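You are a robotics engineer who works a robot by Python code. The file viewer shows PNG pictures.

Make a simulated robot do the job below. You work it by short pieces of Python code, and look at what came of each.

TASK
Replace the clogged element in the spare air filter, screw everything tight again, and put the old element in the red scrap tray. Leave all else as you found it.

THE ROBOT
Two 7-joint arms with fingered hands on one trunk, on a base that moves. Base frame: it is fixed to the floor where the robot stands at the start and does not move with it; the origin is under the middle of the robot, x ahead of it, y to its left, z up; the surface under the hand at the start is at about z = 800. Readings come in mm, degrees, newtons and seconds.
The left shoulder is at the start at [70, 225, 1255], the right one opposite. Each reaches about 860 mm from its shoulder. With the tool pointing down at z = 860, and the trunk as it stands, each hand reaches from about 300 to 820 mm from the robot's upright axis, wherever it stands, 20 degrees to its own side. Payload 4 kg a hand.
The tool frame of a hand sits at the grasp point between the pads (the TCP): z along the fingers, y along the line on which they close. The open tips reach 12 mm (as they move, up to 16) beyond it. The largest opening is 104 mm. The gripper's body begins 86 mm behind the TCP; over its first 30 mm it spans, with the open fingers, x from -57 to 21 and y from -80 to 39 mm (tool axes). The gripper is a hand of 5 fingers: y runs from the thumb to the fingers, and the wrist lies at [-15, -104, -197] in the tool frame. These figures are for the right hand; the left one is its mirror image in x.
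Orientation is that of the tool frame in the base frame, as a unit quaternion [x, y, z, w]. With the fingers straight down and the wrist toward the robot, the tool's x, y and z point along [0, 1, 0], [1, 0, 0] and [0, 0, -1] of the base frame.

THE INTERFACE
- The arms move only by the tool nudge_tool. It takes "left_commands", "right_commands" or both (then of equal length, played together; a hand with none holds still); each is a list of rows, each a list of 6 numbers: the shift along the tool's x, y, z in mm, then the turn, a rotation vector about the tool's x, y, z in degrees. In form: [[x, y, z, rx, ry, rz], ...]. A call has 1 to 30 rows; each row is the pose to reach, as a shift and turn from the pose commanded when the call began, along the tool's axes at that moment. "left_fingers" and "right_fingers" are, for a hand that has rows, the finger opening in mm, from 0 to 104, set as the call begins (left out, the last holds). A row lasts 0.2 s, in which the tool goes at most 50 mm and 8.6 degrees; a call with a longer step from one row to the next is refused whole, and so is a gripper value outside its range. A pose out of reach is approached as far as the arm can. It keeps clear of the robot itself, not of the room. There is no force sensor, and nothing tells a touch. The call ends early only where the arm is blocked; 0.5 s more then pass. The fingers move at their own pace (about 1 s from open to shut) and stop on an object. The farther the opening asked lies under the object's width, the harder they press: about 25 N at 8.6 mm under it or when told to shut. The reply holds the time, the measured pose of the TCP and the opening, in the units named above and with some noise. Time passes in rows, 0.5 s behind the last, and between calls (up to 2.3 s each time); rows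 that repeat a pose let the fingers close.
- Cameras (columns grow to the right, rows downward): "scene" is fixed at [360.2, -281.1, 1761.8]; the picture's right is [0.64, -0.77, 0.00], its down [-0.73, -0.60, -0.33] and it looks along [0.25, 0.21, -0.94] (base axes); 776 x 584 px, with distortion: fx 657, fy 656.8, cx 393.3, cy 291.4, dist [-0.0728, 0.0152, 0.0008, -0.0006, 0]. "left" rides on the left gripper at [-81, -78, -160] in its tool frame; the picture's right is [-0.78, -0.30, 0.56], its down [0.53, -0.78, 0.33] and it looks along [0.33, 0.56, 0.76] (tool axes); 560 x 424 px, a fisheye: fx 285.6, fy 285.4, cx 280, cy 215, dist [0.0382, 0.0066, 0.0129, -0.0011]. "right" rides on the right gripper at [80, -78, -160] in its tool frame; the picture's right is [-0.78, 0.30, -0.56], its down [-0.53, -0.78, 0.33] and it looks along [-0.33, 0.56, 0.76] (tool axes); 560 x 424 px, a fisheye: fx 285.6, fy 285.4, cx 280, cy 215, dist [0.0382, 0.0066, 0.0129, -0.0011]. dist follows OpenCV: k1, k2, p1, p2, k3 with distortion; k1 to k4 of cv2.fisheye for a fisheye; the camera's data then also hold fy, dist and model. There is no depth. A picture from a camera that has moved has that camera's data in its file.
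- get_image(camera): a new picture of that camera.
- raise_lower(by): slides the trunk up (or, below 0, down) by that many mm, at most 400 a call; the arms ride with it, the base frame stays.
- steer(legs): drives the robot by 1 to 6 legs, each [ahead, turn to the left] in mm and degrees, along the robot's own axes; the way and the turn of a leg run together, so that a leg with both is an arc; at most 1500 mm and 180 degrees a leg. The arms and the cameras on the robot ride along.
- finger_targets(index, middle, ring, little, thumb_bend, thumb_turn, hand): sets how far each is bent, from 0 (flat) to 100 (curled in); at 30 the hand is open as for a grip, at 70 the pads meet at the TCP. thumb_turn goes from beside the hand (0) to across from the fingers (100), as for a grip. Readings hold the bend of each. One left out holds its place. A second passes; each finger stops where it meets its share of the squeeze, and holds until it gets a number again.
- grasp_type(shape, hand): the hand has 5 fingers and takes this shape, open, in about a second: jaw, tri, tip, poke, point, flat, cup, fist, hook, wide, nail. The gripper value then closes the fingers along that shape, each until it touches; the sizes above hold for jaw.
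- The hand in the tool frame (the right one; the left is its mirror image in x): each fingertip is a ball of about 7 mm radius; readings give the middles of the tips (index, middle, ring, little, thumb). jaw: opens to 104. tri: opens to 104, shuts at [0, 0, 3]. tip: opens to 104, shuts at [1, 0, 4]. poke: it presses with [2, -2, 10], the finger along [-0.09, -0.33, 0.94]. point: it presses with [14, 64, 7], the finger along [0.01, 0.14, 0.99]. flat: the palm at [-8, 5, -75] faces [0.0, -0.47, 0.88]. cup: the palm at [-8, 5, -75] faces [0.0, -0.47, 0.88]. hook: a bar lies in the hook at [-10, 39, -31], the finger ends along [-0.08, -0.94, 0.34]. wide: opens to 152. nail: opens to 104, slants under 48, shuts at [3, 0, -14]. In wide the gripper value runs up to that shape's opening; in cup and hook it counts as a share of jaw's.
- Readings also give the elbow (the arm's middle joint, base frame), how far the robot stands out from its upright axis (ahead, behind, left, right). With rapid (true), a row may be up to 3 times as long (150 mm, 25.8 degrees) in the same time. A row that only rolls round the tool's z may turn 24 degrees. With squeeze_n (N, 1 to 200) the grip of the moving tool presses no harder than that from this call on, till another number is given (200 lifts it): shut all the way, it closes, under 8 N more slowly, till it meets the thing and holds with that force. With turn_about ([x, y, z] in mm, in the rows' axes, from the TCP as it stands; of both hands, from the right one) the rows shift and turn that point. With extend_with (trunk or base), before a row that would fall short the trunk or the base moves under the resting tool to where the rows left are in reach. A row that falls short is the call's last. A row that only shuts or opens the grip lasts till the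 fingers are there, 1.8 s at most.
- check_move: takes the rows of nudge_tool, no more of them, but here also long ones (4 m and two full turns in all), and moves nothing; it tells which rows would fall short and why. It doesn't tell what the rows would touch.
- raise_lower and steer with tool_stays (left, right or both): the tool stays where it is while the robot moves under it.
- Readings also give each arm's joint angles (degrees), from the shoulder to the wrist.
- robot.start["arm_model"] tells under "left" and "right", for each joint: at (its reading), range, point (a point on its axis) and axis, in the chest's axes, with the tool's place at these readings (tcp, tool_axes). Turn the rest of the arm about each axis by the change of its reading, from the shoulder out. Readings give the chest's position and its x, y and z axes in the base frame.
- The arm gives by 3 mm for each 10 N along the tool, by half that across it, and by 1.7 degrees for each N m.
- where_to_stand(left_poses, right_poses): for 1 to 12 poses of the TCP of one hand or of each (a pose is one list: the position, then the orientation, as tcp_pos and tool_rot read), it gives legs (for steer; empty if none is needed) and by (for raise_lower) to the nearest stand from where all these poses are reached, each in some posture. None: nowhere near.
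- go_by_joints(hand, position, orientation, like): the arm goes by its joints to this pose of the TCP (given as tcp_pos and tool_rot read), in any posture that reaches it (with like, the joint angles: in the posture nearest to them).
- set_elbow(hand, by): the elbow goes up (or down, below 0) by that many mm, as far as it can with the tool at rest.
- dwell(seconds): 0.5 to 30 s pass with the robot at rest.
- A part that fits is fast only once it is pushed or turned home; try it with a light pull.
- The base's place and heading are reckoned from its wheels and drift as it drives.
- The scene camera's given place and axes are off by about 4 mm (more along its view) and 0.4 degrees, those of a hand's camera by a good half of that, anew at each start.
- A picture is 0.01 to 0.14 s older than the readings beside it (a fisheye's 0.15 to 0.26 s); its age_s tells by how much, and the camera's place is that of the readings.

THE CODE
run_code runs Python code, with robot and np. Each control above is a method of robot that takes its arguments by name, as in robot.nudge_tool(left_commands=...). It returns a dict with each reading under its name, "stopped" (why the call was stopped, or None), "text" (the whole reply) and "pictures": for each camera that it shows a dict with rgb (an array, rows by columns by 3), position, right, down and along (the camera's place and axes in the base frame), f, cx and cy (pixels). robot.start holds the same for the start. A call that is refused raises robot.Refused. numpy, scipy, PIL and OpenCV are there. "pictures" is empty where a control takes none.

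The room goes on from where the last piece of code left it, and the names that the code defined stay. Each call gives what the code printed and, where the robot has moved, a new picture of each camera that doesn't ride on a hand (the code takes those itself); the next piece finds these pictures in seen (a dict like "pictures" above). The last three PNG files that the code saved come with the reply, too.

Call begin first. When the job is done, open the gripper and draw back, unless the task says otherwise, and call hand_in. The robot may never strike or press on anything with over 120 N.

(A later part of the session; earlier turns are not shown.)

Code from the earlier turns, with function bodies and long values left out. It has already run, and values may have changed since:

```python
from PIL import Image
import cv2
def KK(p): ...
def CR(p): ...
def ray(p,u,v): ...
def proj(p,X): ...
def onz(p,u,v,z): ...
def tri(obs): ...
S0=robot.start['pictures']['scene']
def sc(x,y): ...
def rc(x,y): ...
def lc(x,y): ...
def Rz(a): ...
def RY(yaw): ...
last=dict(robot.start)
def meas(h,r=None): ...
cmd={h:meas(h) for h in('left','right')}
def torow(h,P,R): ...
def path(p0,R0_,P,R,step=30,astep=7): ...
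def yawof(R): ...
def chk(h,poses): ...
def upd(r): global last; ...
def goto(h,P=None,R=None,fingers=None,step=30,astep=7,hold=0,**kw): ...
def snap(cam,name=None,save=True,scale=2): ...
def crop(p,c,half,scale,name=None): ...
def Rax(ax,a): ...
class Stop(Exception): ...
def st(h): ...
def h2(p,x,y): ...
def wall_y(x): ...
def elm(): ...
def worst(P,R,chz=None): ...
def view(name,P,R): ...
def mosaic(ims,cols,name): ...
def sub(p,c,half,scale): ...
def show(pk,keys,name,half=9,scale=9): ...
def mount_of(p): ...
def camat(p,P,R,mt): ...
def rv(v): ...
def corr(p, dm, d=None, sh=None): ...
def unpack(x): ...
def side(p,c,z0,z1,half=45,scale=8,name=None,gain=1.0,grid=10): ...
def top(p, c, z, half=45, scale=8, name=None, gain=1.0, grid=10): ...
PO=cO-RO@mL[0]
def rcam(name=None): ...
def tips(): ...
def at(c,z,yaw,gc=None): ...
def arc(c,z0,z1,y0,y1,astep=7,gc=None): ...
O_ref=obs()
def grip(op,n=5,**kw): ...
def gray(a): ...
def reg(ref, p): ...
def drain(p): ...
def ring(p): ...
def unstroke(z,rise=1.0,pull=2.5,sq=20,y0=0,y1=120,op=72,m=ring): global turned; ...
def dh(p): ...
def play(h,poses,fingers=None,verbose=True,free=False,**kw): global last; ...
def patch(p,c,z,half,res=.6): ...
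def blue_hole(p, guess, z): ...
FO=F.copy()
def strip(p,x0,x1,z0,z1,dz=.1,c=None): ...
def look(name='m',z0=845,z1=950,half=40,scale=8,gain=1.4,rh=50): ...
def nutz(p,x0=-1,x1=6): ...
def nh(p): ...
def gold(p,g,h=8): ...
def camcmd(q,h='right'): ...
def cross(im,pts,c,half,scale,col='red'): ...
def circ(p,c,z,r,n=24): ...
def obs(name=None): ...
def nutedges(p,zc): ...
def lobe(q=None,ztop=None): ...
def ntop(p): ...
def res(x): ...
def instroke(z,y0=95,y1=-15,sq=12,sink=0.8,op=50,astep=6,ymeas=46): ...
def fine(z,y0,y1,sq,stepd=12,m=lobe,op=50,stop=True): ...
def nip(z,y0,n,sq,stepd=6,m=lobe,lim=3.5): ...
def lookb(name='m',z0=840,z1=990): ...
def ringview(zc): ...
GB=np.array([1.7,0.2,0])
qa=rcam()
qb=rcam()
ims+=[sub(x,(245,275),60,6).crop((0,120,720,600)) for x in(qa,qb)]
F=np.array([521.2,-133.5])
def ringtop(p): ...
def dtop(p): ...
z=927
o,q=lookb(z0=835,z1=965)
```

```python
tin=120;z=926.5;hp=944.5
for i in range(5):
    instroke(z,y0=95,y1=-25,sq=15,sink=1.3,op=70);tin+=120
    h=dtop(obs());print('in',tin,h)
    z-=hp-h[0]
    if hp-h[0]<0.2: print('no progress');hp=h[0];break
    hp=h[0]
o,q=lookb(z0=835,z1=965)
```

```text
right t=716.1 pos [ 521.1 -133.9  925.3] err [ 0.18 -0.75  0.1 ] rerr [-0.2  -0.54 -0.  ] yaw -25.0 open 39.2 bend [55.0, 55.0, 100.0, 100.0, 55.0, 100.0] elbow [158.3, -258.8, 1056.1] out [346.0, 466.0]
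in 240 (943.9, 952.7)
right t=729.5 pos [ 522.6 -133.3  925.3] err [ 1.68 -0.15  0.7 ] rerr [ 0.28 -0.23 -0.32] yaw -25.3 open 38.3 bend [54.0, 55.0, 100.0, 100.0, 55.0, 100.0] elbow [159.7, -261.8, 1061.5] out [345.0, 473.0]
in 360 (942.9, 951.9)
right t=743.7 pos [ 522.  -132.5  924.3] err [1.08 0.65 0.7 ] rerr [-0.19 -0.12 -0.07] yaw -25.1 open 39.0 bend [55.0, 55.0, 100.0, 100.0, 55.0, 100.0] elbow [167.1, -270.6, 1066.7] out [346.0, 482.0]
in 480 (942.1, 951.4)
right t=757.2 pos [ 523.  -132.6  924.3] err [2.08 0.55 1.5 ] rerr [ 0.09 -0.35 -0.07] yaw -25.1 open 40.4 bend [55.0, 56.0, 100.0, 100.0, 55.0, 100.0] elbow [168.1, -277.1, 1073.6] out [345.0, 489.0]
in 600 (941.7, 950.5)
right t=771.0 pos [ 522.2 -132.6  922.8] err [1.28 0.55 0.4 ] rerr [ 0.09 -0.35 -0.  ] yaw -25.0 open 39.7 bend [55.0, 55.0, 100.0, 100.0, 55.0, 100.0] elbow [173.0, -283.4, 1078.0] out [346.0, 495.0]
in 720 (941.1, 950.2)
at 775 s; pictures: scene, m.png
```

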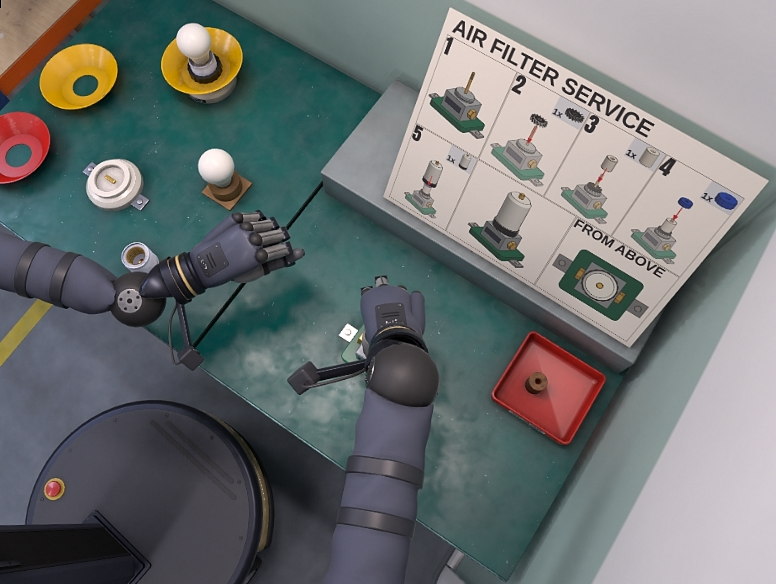

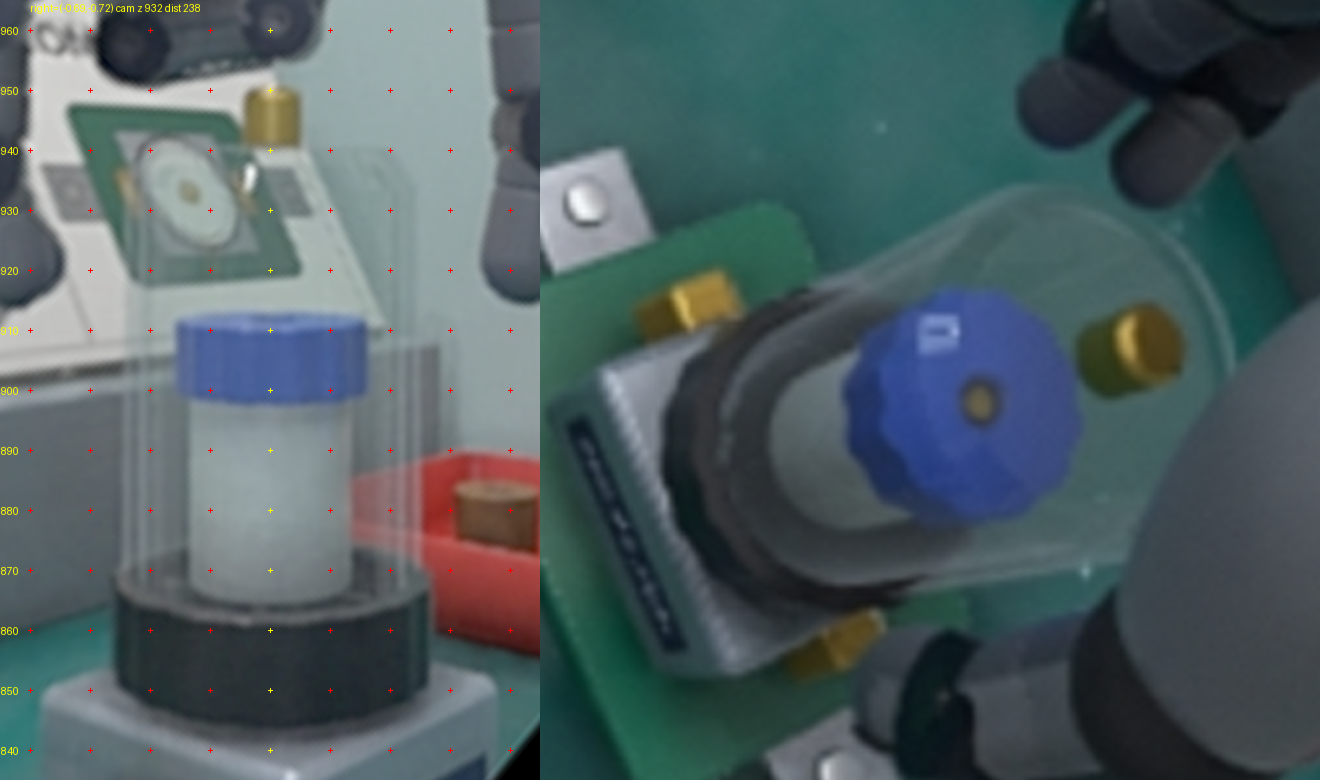

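```python
for i in range(3):
    instroke(z,y0=95,y1=-25,sq=15,sink=1.1,op=70);tin+=120
    h=dtop(obs());print('in',tin,h)
    z-=hp-h[0]
    if hp-h[0]<0.2: print('no progress');hp=h[0];break
    hp=h[0]
o,q=lookb(z0=835,z1=965)
def unwrap(q,zr=851.5,a0=-70,a1=70):
    q=camcmd(q);yw=yawof(cmd['right'][1])
    ang=np.radians(yw+134+np.arange(a0,a1,.5));rr=np.arange(20,33,.1)
    X=np.stack([F[0]+rr[None]*np.cos(ang)[:,None],F[1]+rr[None]*np.sin(ang)[:,None],np.full((len(ang),len(rr)),zr)],-1)
    w=proj(q,X.reshape(-1,3)).reshape(len(ang),len(rr),2).astype(np.float32)
    return ang,rr,cv2.remap(q['rgb'].astype(np.float32),w[...,0],w[...,1],cv2.INTER_CUBIC)
ang,rr,a=unwrap(q)
Image.fromarray((255*(np.clip(a,0,255)/255)**.6).astype(np.uint8).transpose(1,0,2)).resize((1120,390)).save('u.png')
```

```text
right t=784.5 pos [ 522.  -134.3  921.8] err [ 1.08 -1.15 -0.2 ] rerr [ 0.28 -0.23 -0.07] yaw -25.1 open 38.8 bend [55.0, 56.0, 100.0, 100.0, 55.0, 100.0] elbow [176.1, -289.9, 1086.7] out [345.0, 502.0]
in 840 (940.5, 949.3)
right t=797.8 pos [ 523.  -133.2  922. ] err [ 2.08 -0.05  0.6 ] rerr [-0.01 -0.41 -0.  ] yaw -25.0 open 38.8 bend [55.0, 56.0, 100.0, 100.0, 57.0, 100.0] elbow [179.4, -295.9, 1088.1] out [346.0, 507.0]
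in 960 (939.7, 948.8)
right t=811.9 pos [ 522.8 -132.   921.1] err [1.88 1.15 0.5 ] rerr [ 0.12 -0.19  0.25] yaw -24.8 open 38.7 bend [56.0, 56.0, 100.0, 100.0, 57.0, 100.0] elbow [182.9, -298.4, 1094.6] out [346.0, 512.0]
in 1080 (939.1, 948.3)
at 816 s; pictures: scene, m.png, u.png
```

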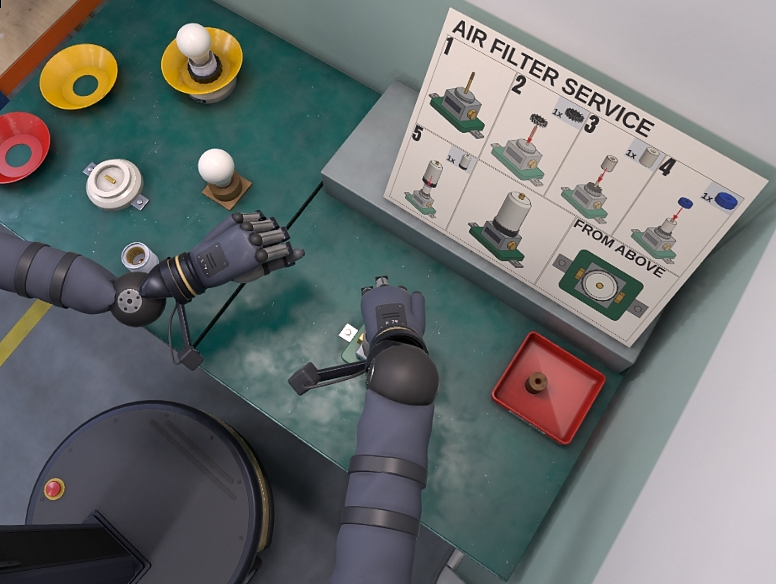

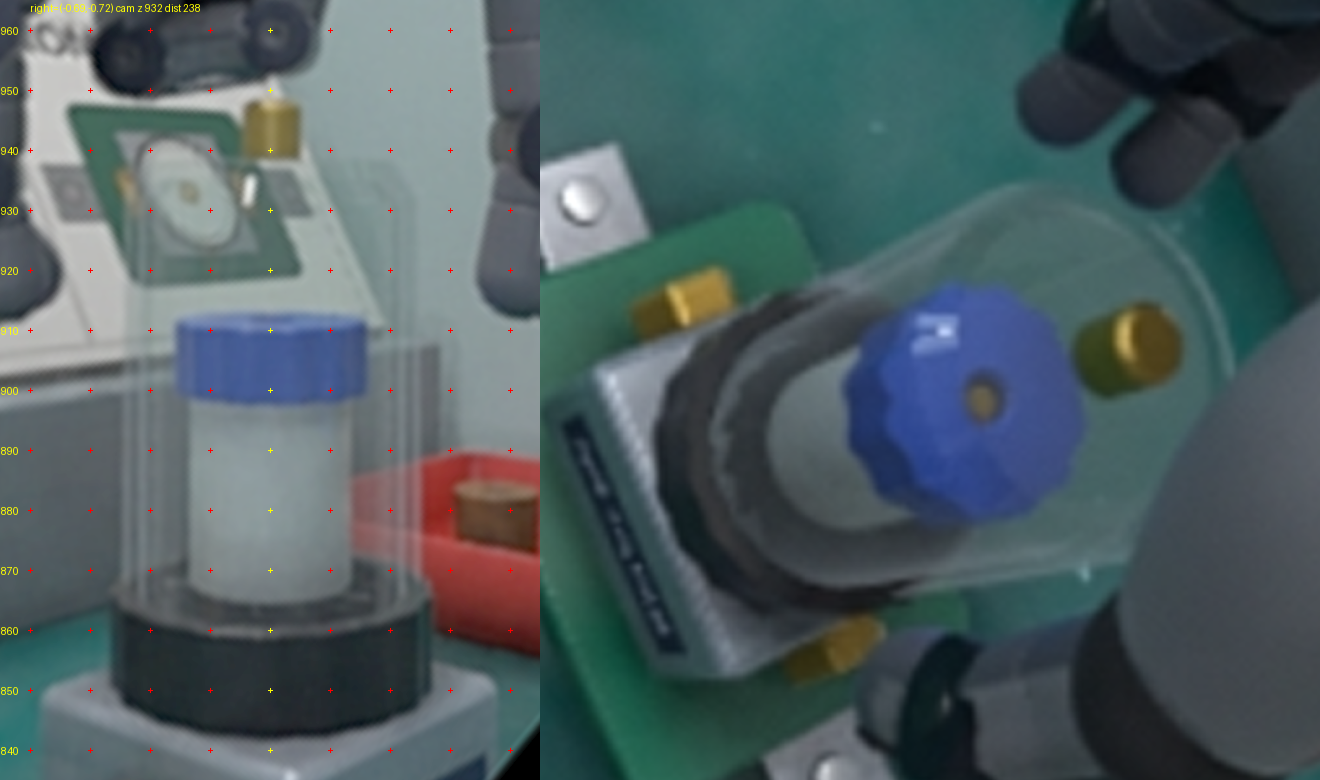

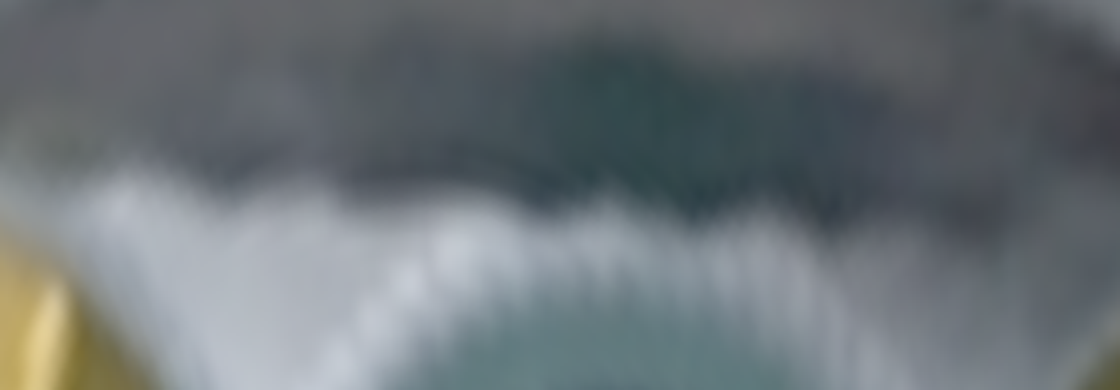

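```python
def rib(q=None,zr=851):
    ang,rr,a=unwrap(q or rcam(),zr,-50,50);g=np.diff(cv2.GaussianBlur(a.mean(2),(0,0),2),axis=1)
    sel=(rr[1:]>24.5)&(rr[1:]<29);g=np.clip(g[:,sel],0,None)**3;e=(g*rr[1:][sel]).sum(1)/(g.sum(1)+1e-9)
    t=ang-ang.mean();A=np.c_[np.ones(len(t)),t,t**2,t**3,np.cos(18*ang),np.sin(18*ang)]
    k=np.linalg.lstsq(A,e,rcond=None)[0]
    return round(float(np.degrees(np.arctan2(k[5],k[4]))/18%20),1),round(float(np.hypot(k[4],k[5])),2)
def nipb(z,y0,n,sq=25,stepd=8,lim=3.2,tmax=1.4):
    yc=yawof(cmd['right'][1]);zc=cmd['right'][0][2]
    if abs(yc-y0)>.1: play('right',arc(F,zc,z,yc,y0,8),verbose=False)
    play('right',[at(F,z,y0)]*2,verbose=False)
    play('right',[at(F,z,y0)]*6,fingers=0,squeeze_n=sq,verbose=False)
    y=y0;p0=rib()[0];print('start',p0,tips()[[0,1,4],0],last['right_opening']);tot=0
    for i in range(n):
        zz=z-.3-.5*(y0-y)/120
        play('right',arc(F,zz,zz,y,y-stepd,3)+[at(F,zz,y-stepd)]*2,verbose=False);y-=stepd
        P,R=meas('right');e=P-cmd['right'][0]-[1.0,1.6,0];p1,am=rib();mv=(p0-p1+5)%20-5;p0=p1;tot+=mv;tw=yawof(R)-y
        print('yaw',y,'twist %.2f'%tw,'moved %.1f tot %.0f'%(mv,tot),p1,am,'err',e,'tipx',tips()[[0,1,4],0],last['right_opening'])
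        if np.linalg.norm(e[:2])>lim: print('side load');break
        if tw>tmax: print('torque reached');break
    return y
print(rib(q))
z=921
y=nipb(z,80,13)
grip(70,5)
play('right',arc(F,z,z,y,46,8)+[at(F,z,46)]*2,free=True)
o,q=lookb(z0=835,z1=965);print(dtop(o),rib(q))
```

```text
(16.4, 0.21)
start 14.0 [ 8.8 -9.4  0.2] 37.2
yaw 72 twist 0.28 moved -1.2 tot -1 15.2 0.24 err [-0.79  1.42 -0.6 ] tipx [10.6 -9.4 -4. ] 36.1
yaw 64 twist 0.82 moved 5.4 tot 4 9.8 0.18 err [-0.04  0.77 -0.37] tipx [ 8.6 -8.3 -2.3] 35.8
yaw 56 twist 1.12 moved 6.0 tot 10 3.8 0.23 err [ 0.29  0.52 -0.23] tipx [ 8.6 -9.  -3.6] 34.9
yaw 48 twist 1.51 moved 0.2 tot 10 3.6 0.23 err [ 1.92 -0.04 -0.1 ] tipx [ 9.5 -9.1 -5.6] 34.2
torque reached
right t=827.5 pos [ 522.3 -133.2  920.6] err [1.52 0.46 0.  ] rerr [ 0.17 -0.19  0.06] yaw 48.1 open 71.2 bend [43.0, 43.0, 95.0, 96.0, 42.0, 99.0] elbow [191.4, -357.2, 1173.4] out [346.0, 566.0]
  tips [  8.6  42.2   4.2  -9.3  41.9   4.1   0.6 -42.6   2.5]
right t=828.3 pos [ 522.1 -132.9  921. ] err [1.32 0.75 0.  ] rerr [ 0.17 -0.19  0.06] yaw 46.1 open 71.2 bend [43.0, 43.0, 95.0, 96.0, 42.0, 99.0] elbow [190.4, -358.7, 1173.0] out [346.0, 567.0]
(938.4, 947.8) (6.9, 0.21)
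at 828 s; pictures: scene, m.png
```

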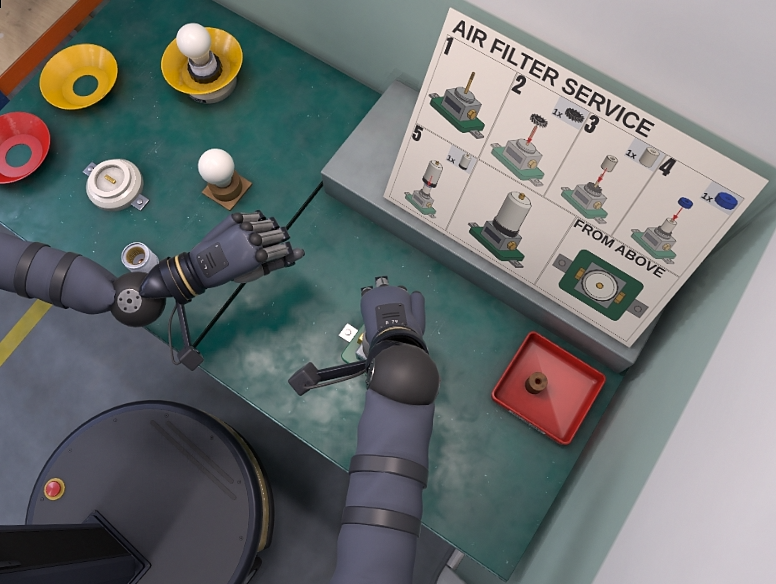

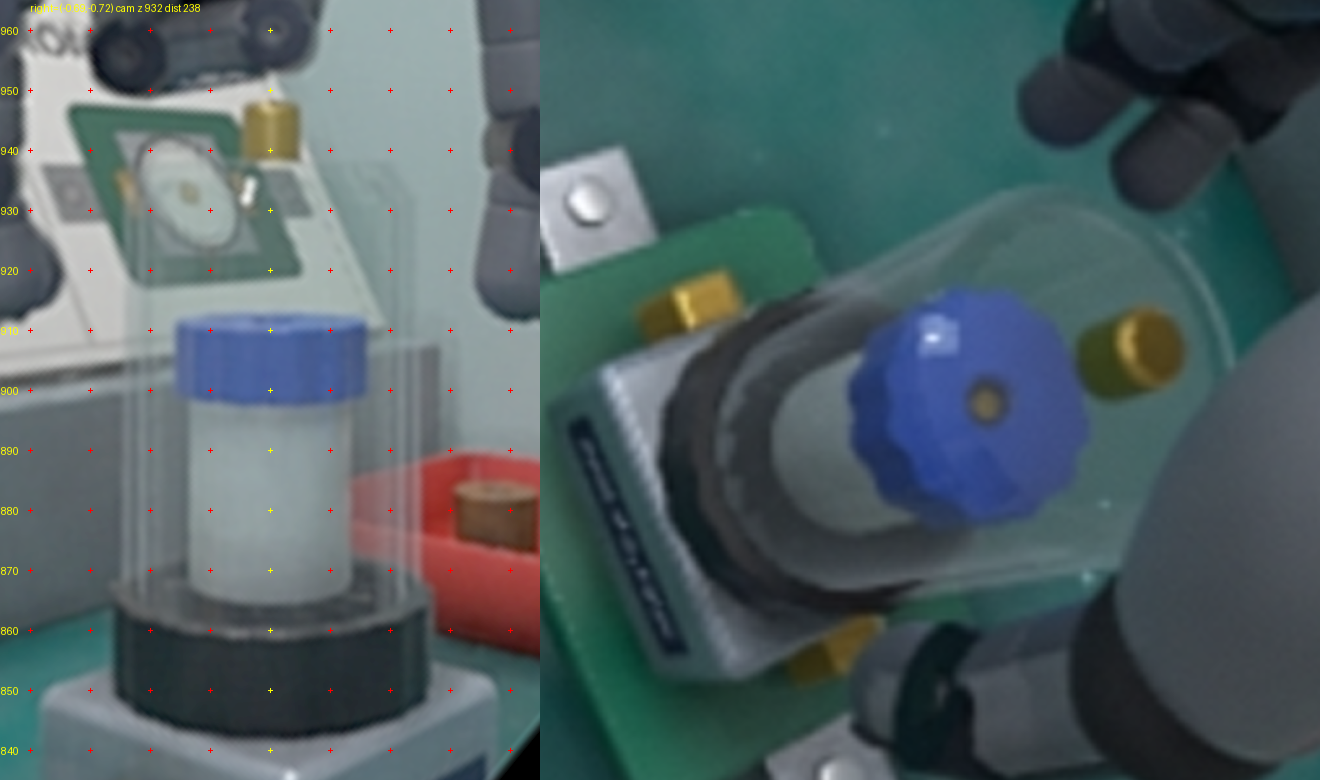

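```python
y=nipb(z,60,4,stepd=6,tmax=1.35)
grip(70,5)
play('right',arc(F,z,z,y,46,8)+[at(F,z,46)]*2,free=True)
o,q=lookb(z0=835,z1=965);print(dtop(o),rib(q),'nut',ntop(o),lobe(q,911),'| orig',dtop(O_ref),ntop(O_ref))
```

```text
start 6.4 [  9.3 -10.1   0.1] 34.9
yaw 54 twist 0.36 moved -1.7 tot -2 8.1 0.22 err [1.1  1.61 0.1 ] tipx [10.9 -9.5 -3.7] 34.2
yaw 48 twist 1.14 moved 0.3 tot -1 7.8 0.17 err [0.32 1.86 0.02] tipx [ 9.4 -9.5 -5.8] 33.4
yaw 42 twist 1.23 moved 12.3 tot 11 15.5 1.53 err [-0.77  3.02  0.25] tipx [ 9.3 -9.2  1.2] 33.4
yaw 36 twist 1.94 moved 13.6 tot 25 1.9 3.18 err [-2.96  4.47  0.77] tipx [ 9.2 -9.2  1.2] 33.4
side load
right t=838.6 pos [ 522.9 -130.3  919.8] err [ 2.14  3.27 -0.83] rerr [ 0.36 -0.05  0.15] yaw 36.2 open 71.0 bend [43.0, 43.0, 95.0, 96.0, 42.0, 99.0] elbow [182.4, -358.4, 1174.9] out [346.0, 570.0]
  tips [  9.   42.    4.6  -9.3  42.2   3.5  -0.3 -42.6   2.9]
right t=839.7 pos [ 522.5 -130.1  920.2] err [ 1.72  3.55 -0.8 ] rerr [ 0.    0.   -0.05] yaw 46.0 open 71.0 bend [43.0, 43.0, 95.0, 96.0, 42.0, 99.0] elbow [188.2, -359.8, 1177.7] out [346.0, 567.0]
(938.6, 948.1) (5.4, 0.29) nut 912.8 (np.float64(28.7), 0.28) | orig (937.8, 947.1) 912.0
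at 840 s; pictures: scene, m.png
```

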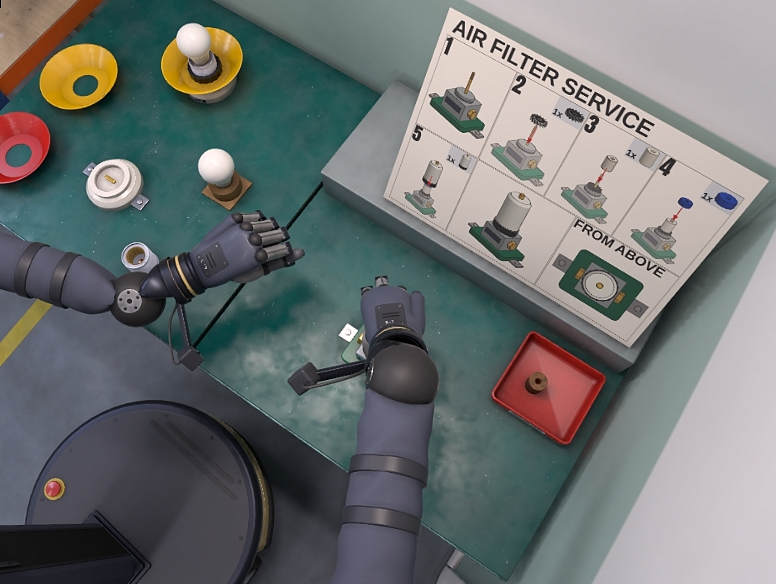

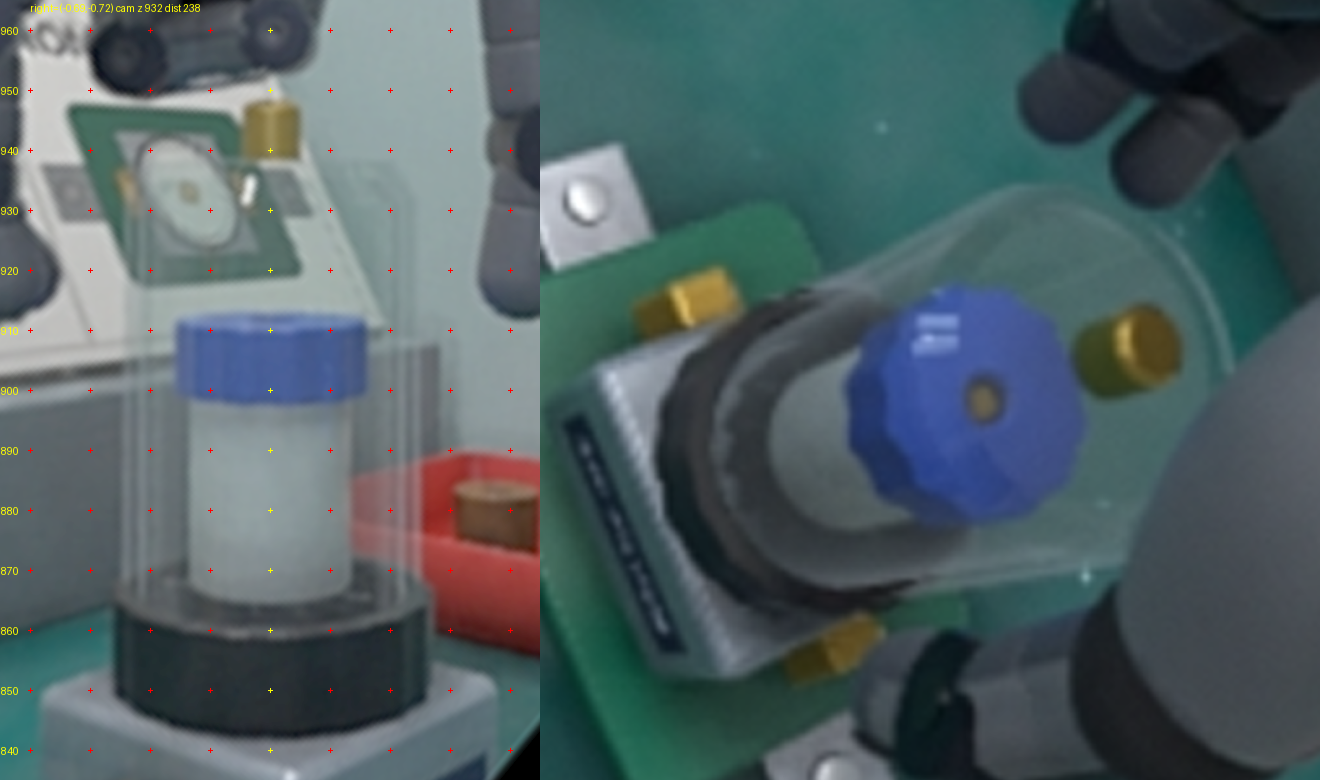

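```python
r=upd(robot.set_elbow(hand='right',by=-80));print(r['stopped'],r['right_elbow'])
goto('right',*at(F,1000,46),step=10)
o=obs();a=side(o,FO,815,965,45,6,gain=1.5);b=side(O_ref,FO,815,965,45,6,gain=1.5);mosaic([b,a],2,'m0')
goto('left',PO+[0,50,70],step=20)
goto('left',PO+[-20,120,170])
goto('right',np.array([540,-20,1090.]),Rax('y',-30)@RY(0),fingers=100,step=20)
r=upd(robot.grasp_type(shape='jaw',hand='left'))
upd(robot.dwell(seconds=3))
s=snap('scene')
mosaic([Image.fromarray(S0['rgb']),Image.fromarray(s['rgb'])],2,'m1')
Image.fromarray(s['rgb']).crop((300,270,640,470)).resize((1360,800),Image.LANCZOS).save('m2.png')
```

```text
None [162.1, -309.3, 1099.1]
right t=843.1 pos [ 521.9 -132.7 1001.2] err [1.12 0.95 1.2 ] rerr [ 0.17 -0.19 -0.16] yaw 45.8 open 70.9 bend [43.0, 43.0, 95.0, 96.0, 42.0, 99.0] elbow [178.7, -326.6, 1125.5] out [346.0, 538.0]
left t=844.5 pos [ 544.9   90.6 1001.4] err [ 0.35  0.55 -0.49] rerr [-0.14  0.1  -0.22] yaw -42.8 open 0.1 bend [100.0, 100.0, 100.0, 100.0, 86.0, 85.0] elbow [202.7, 466.4, 1047.6] out [406.0, 537.0]
left t=845.9 pos [ 526.2  159.2 1103.1] err [ 1.65 -0.85  1.21] rerr [-0.14  0.1  -0.22] yaw -42.8 open 0.1 bend [100.0, 100.0, 100.0, 100.0, 86.0, 85.0] elbow [208.8, 543.4, 1098.3] out [488.0, 537.0]
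right t=848.1 pos [ 541.1  -17.2 1091.4] err [1.1 2.8 1.4] rerr [ 0.21 -0.25  0.14] yaw 0.0 open 96.7 bend [32.0, 32.0, 95.0, 96.0, 34.0, 98.0] elbow [159.7, -194.0, 1025.3] out [487.0, 395.0]
at 852 s; pictures: scene, m0.png, m1.png, m2.png
```

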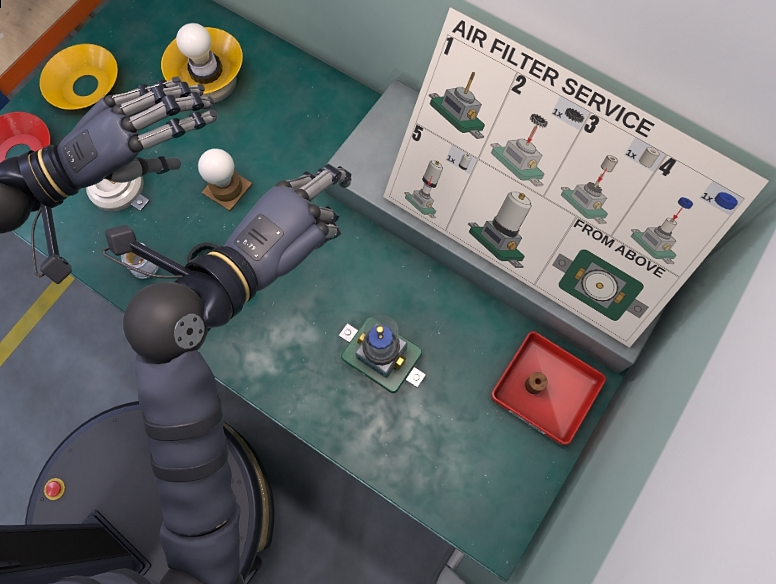

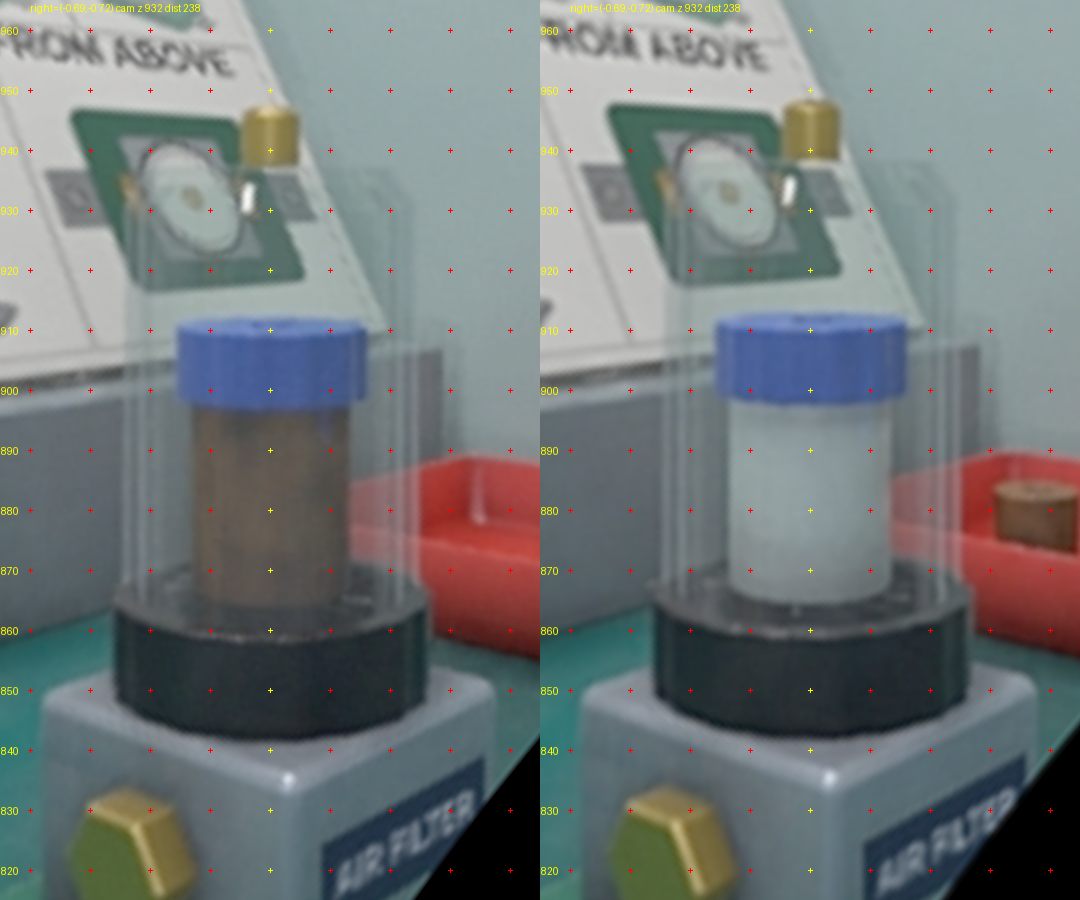

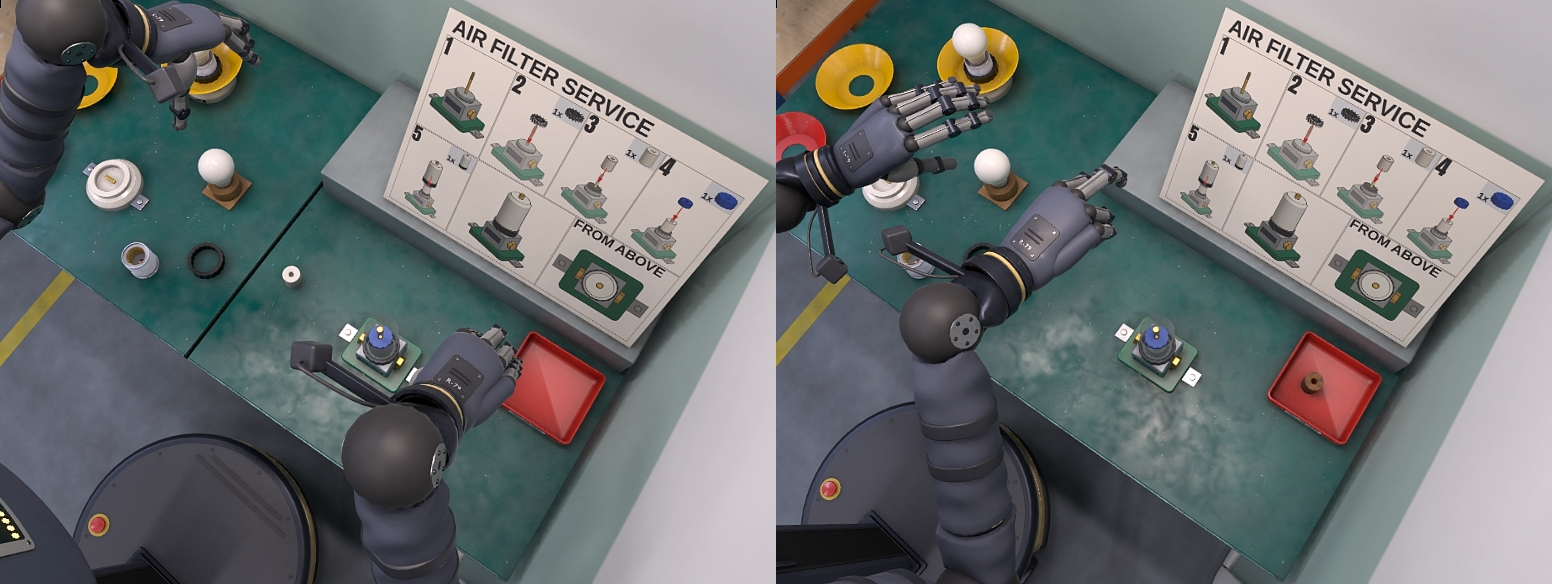

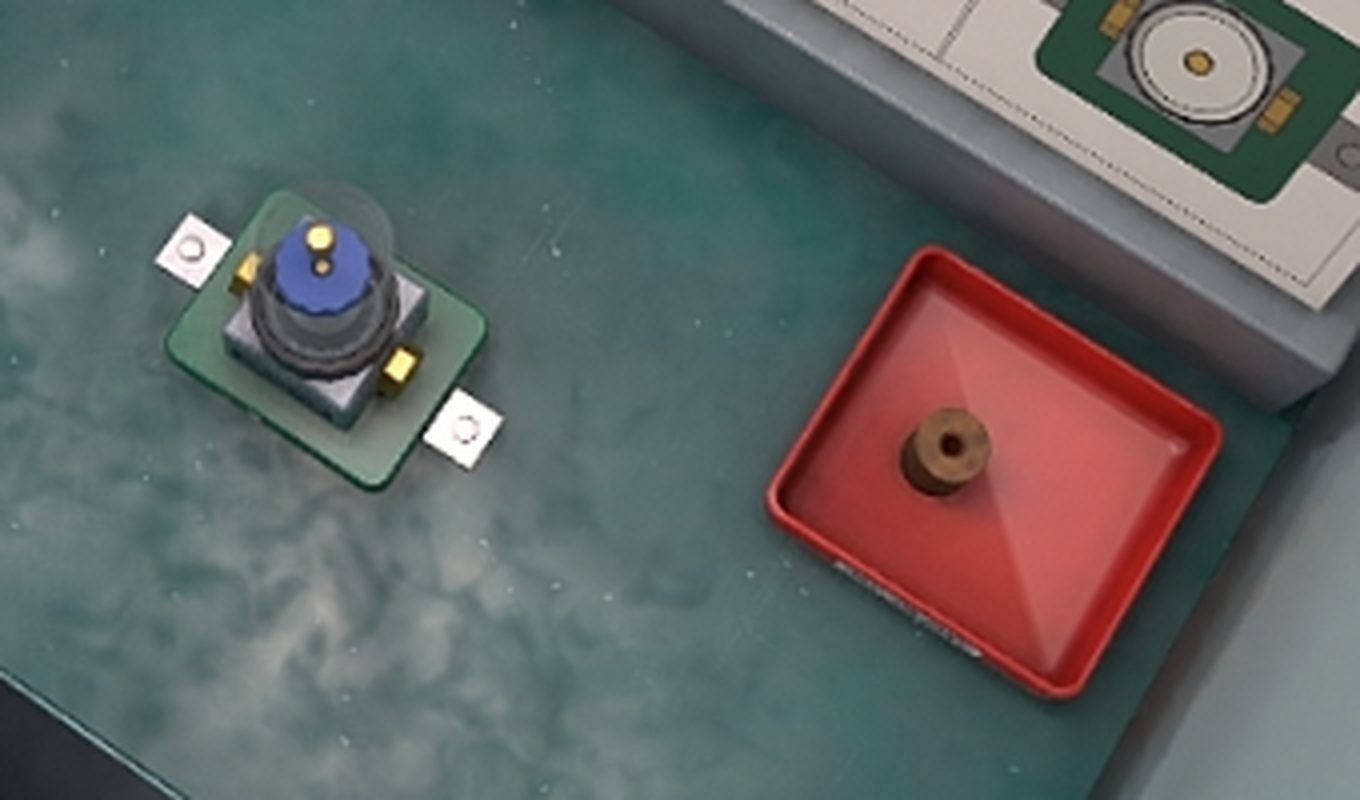

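Request:
hand_in()

```text
Handed in.
```

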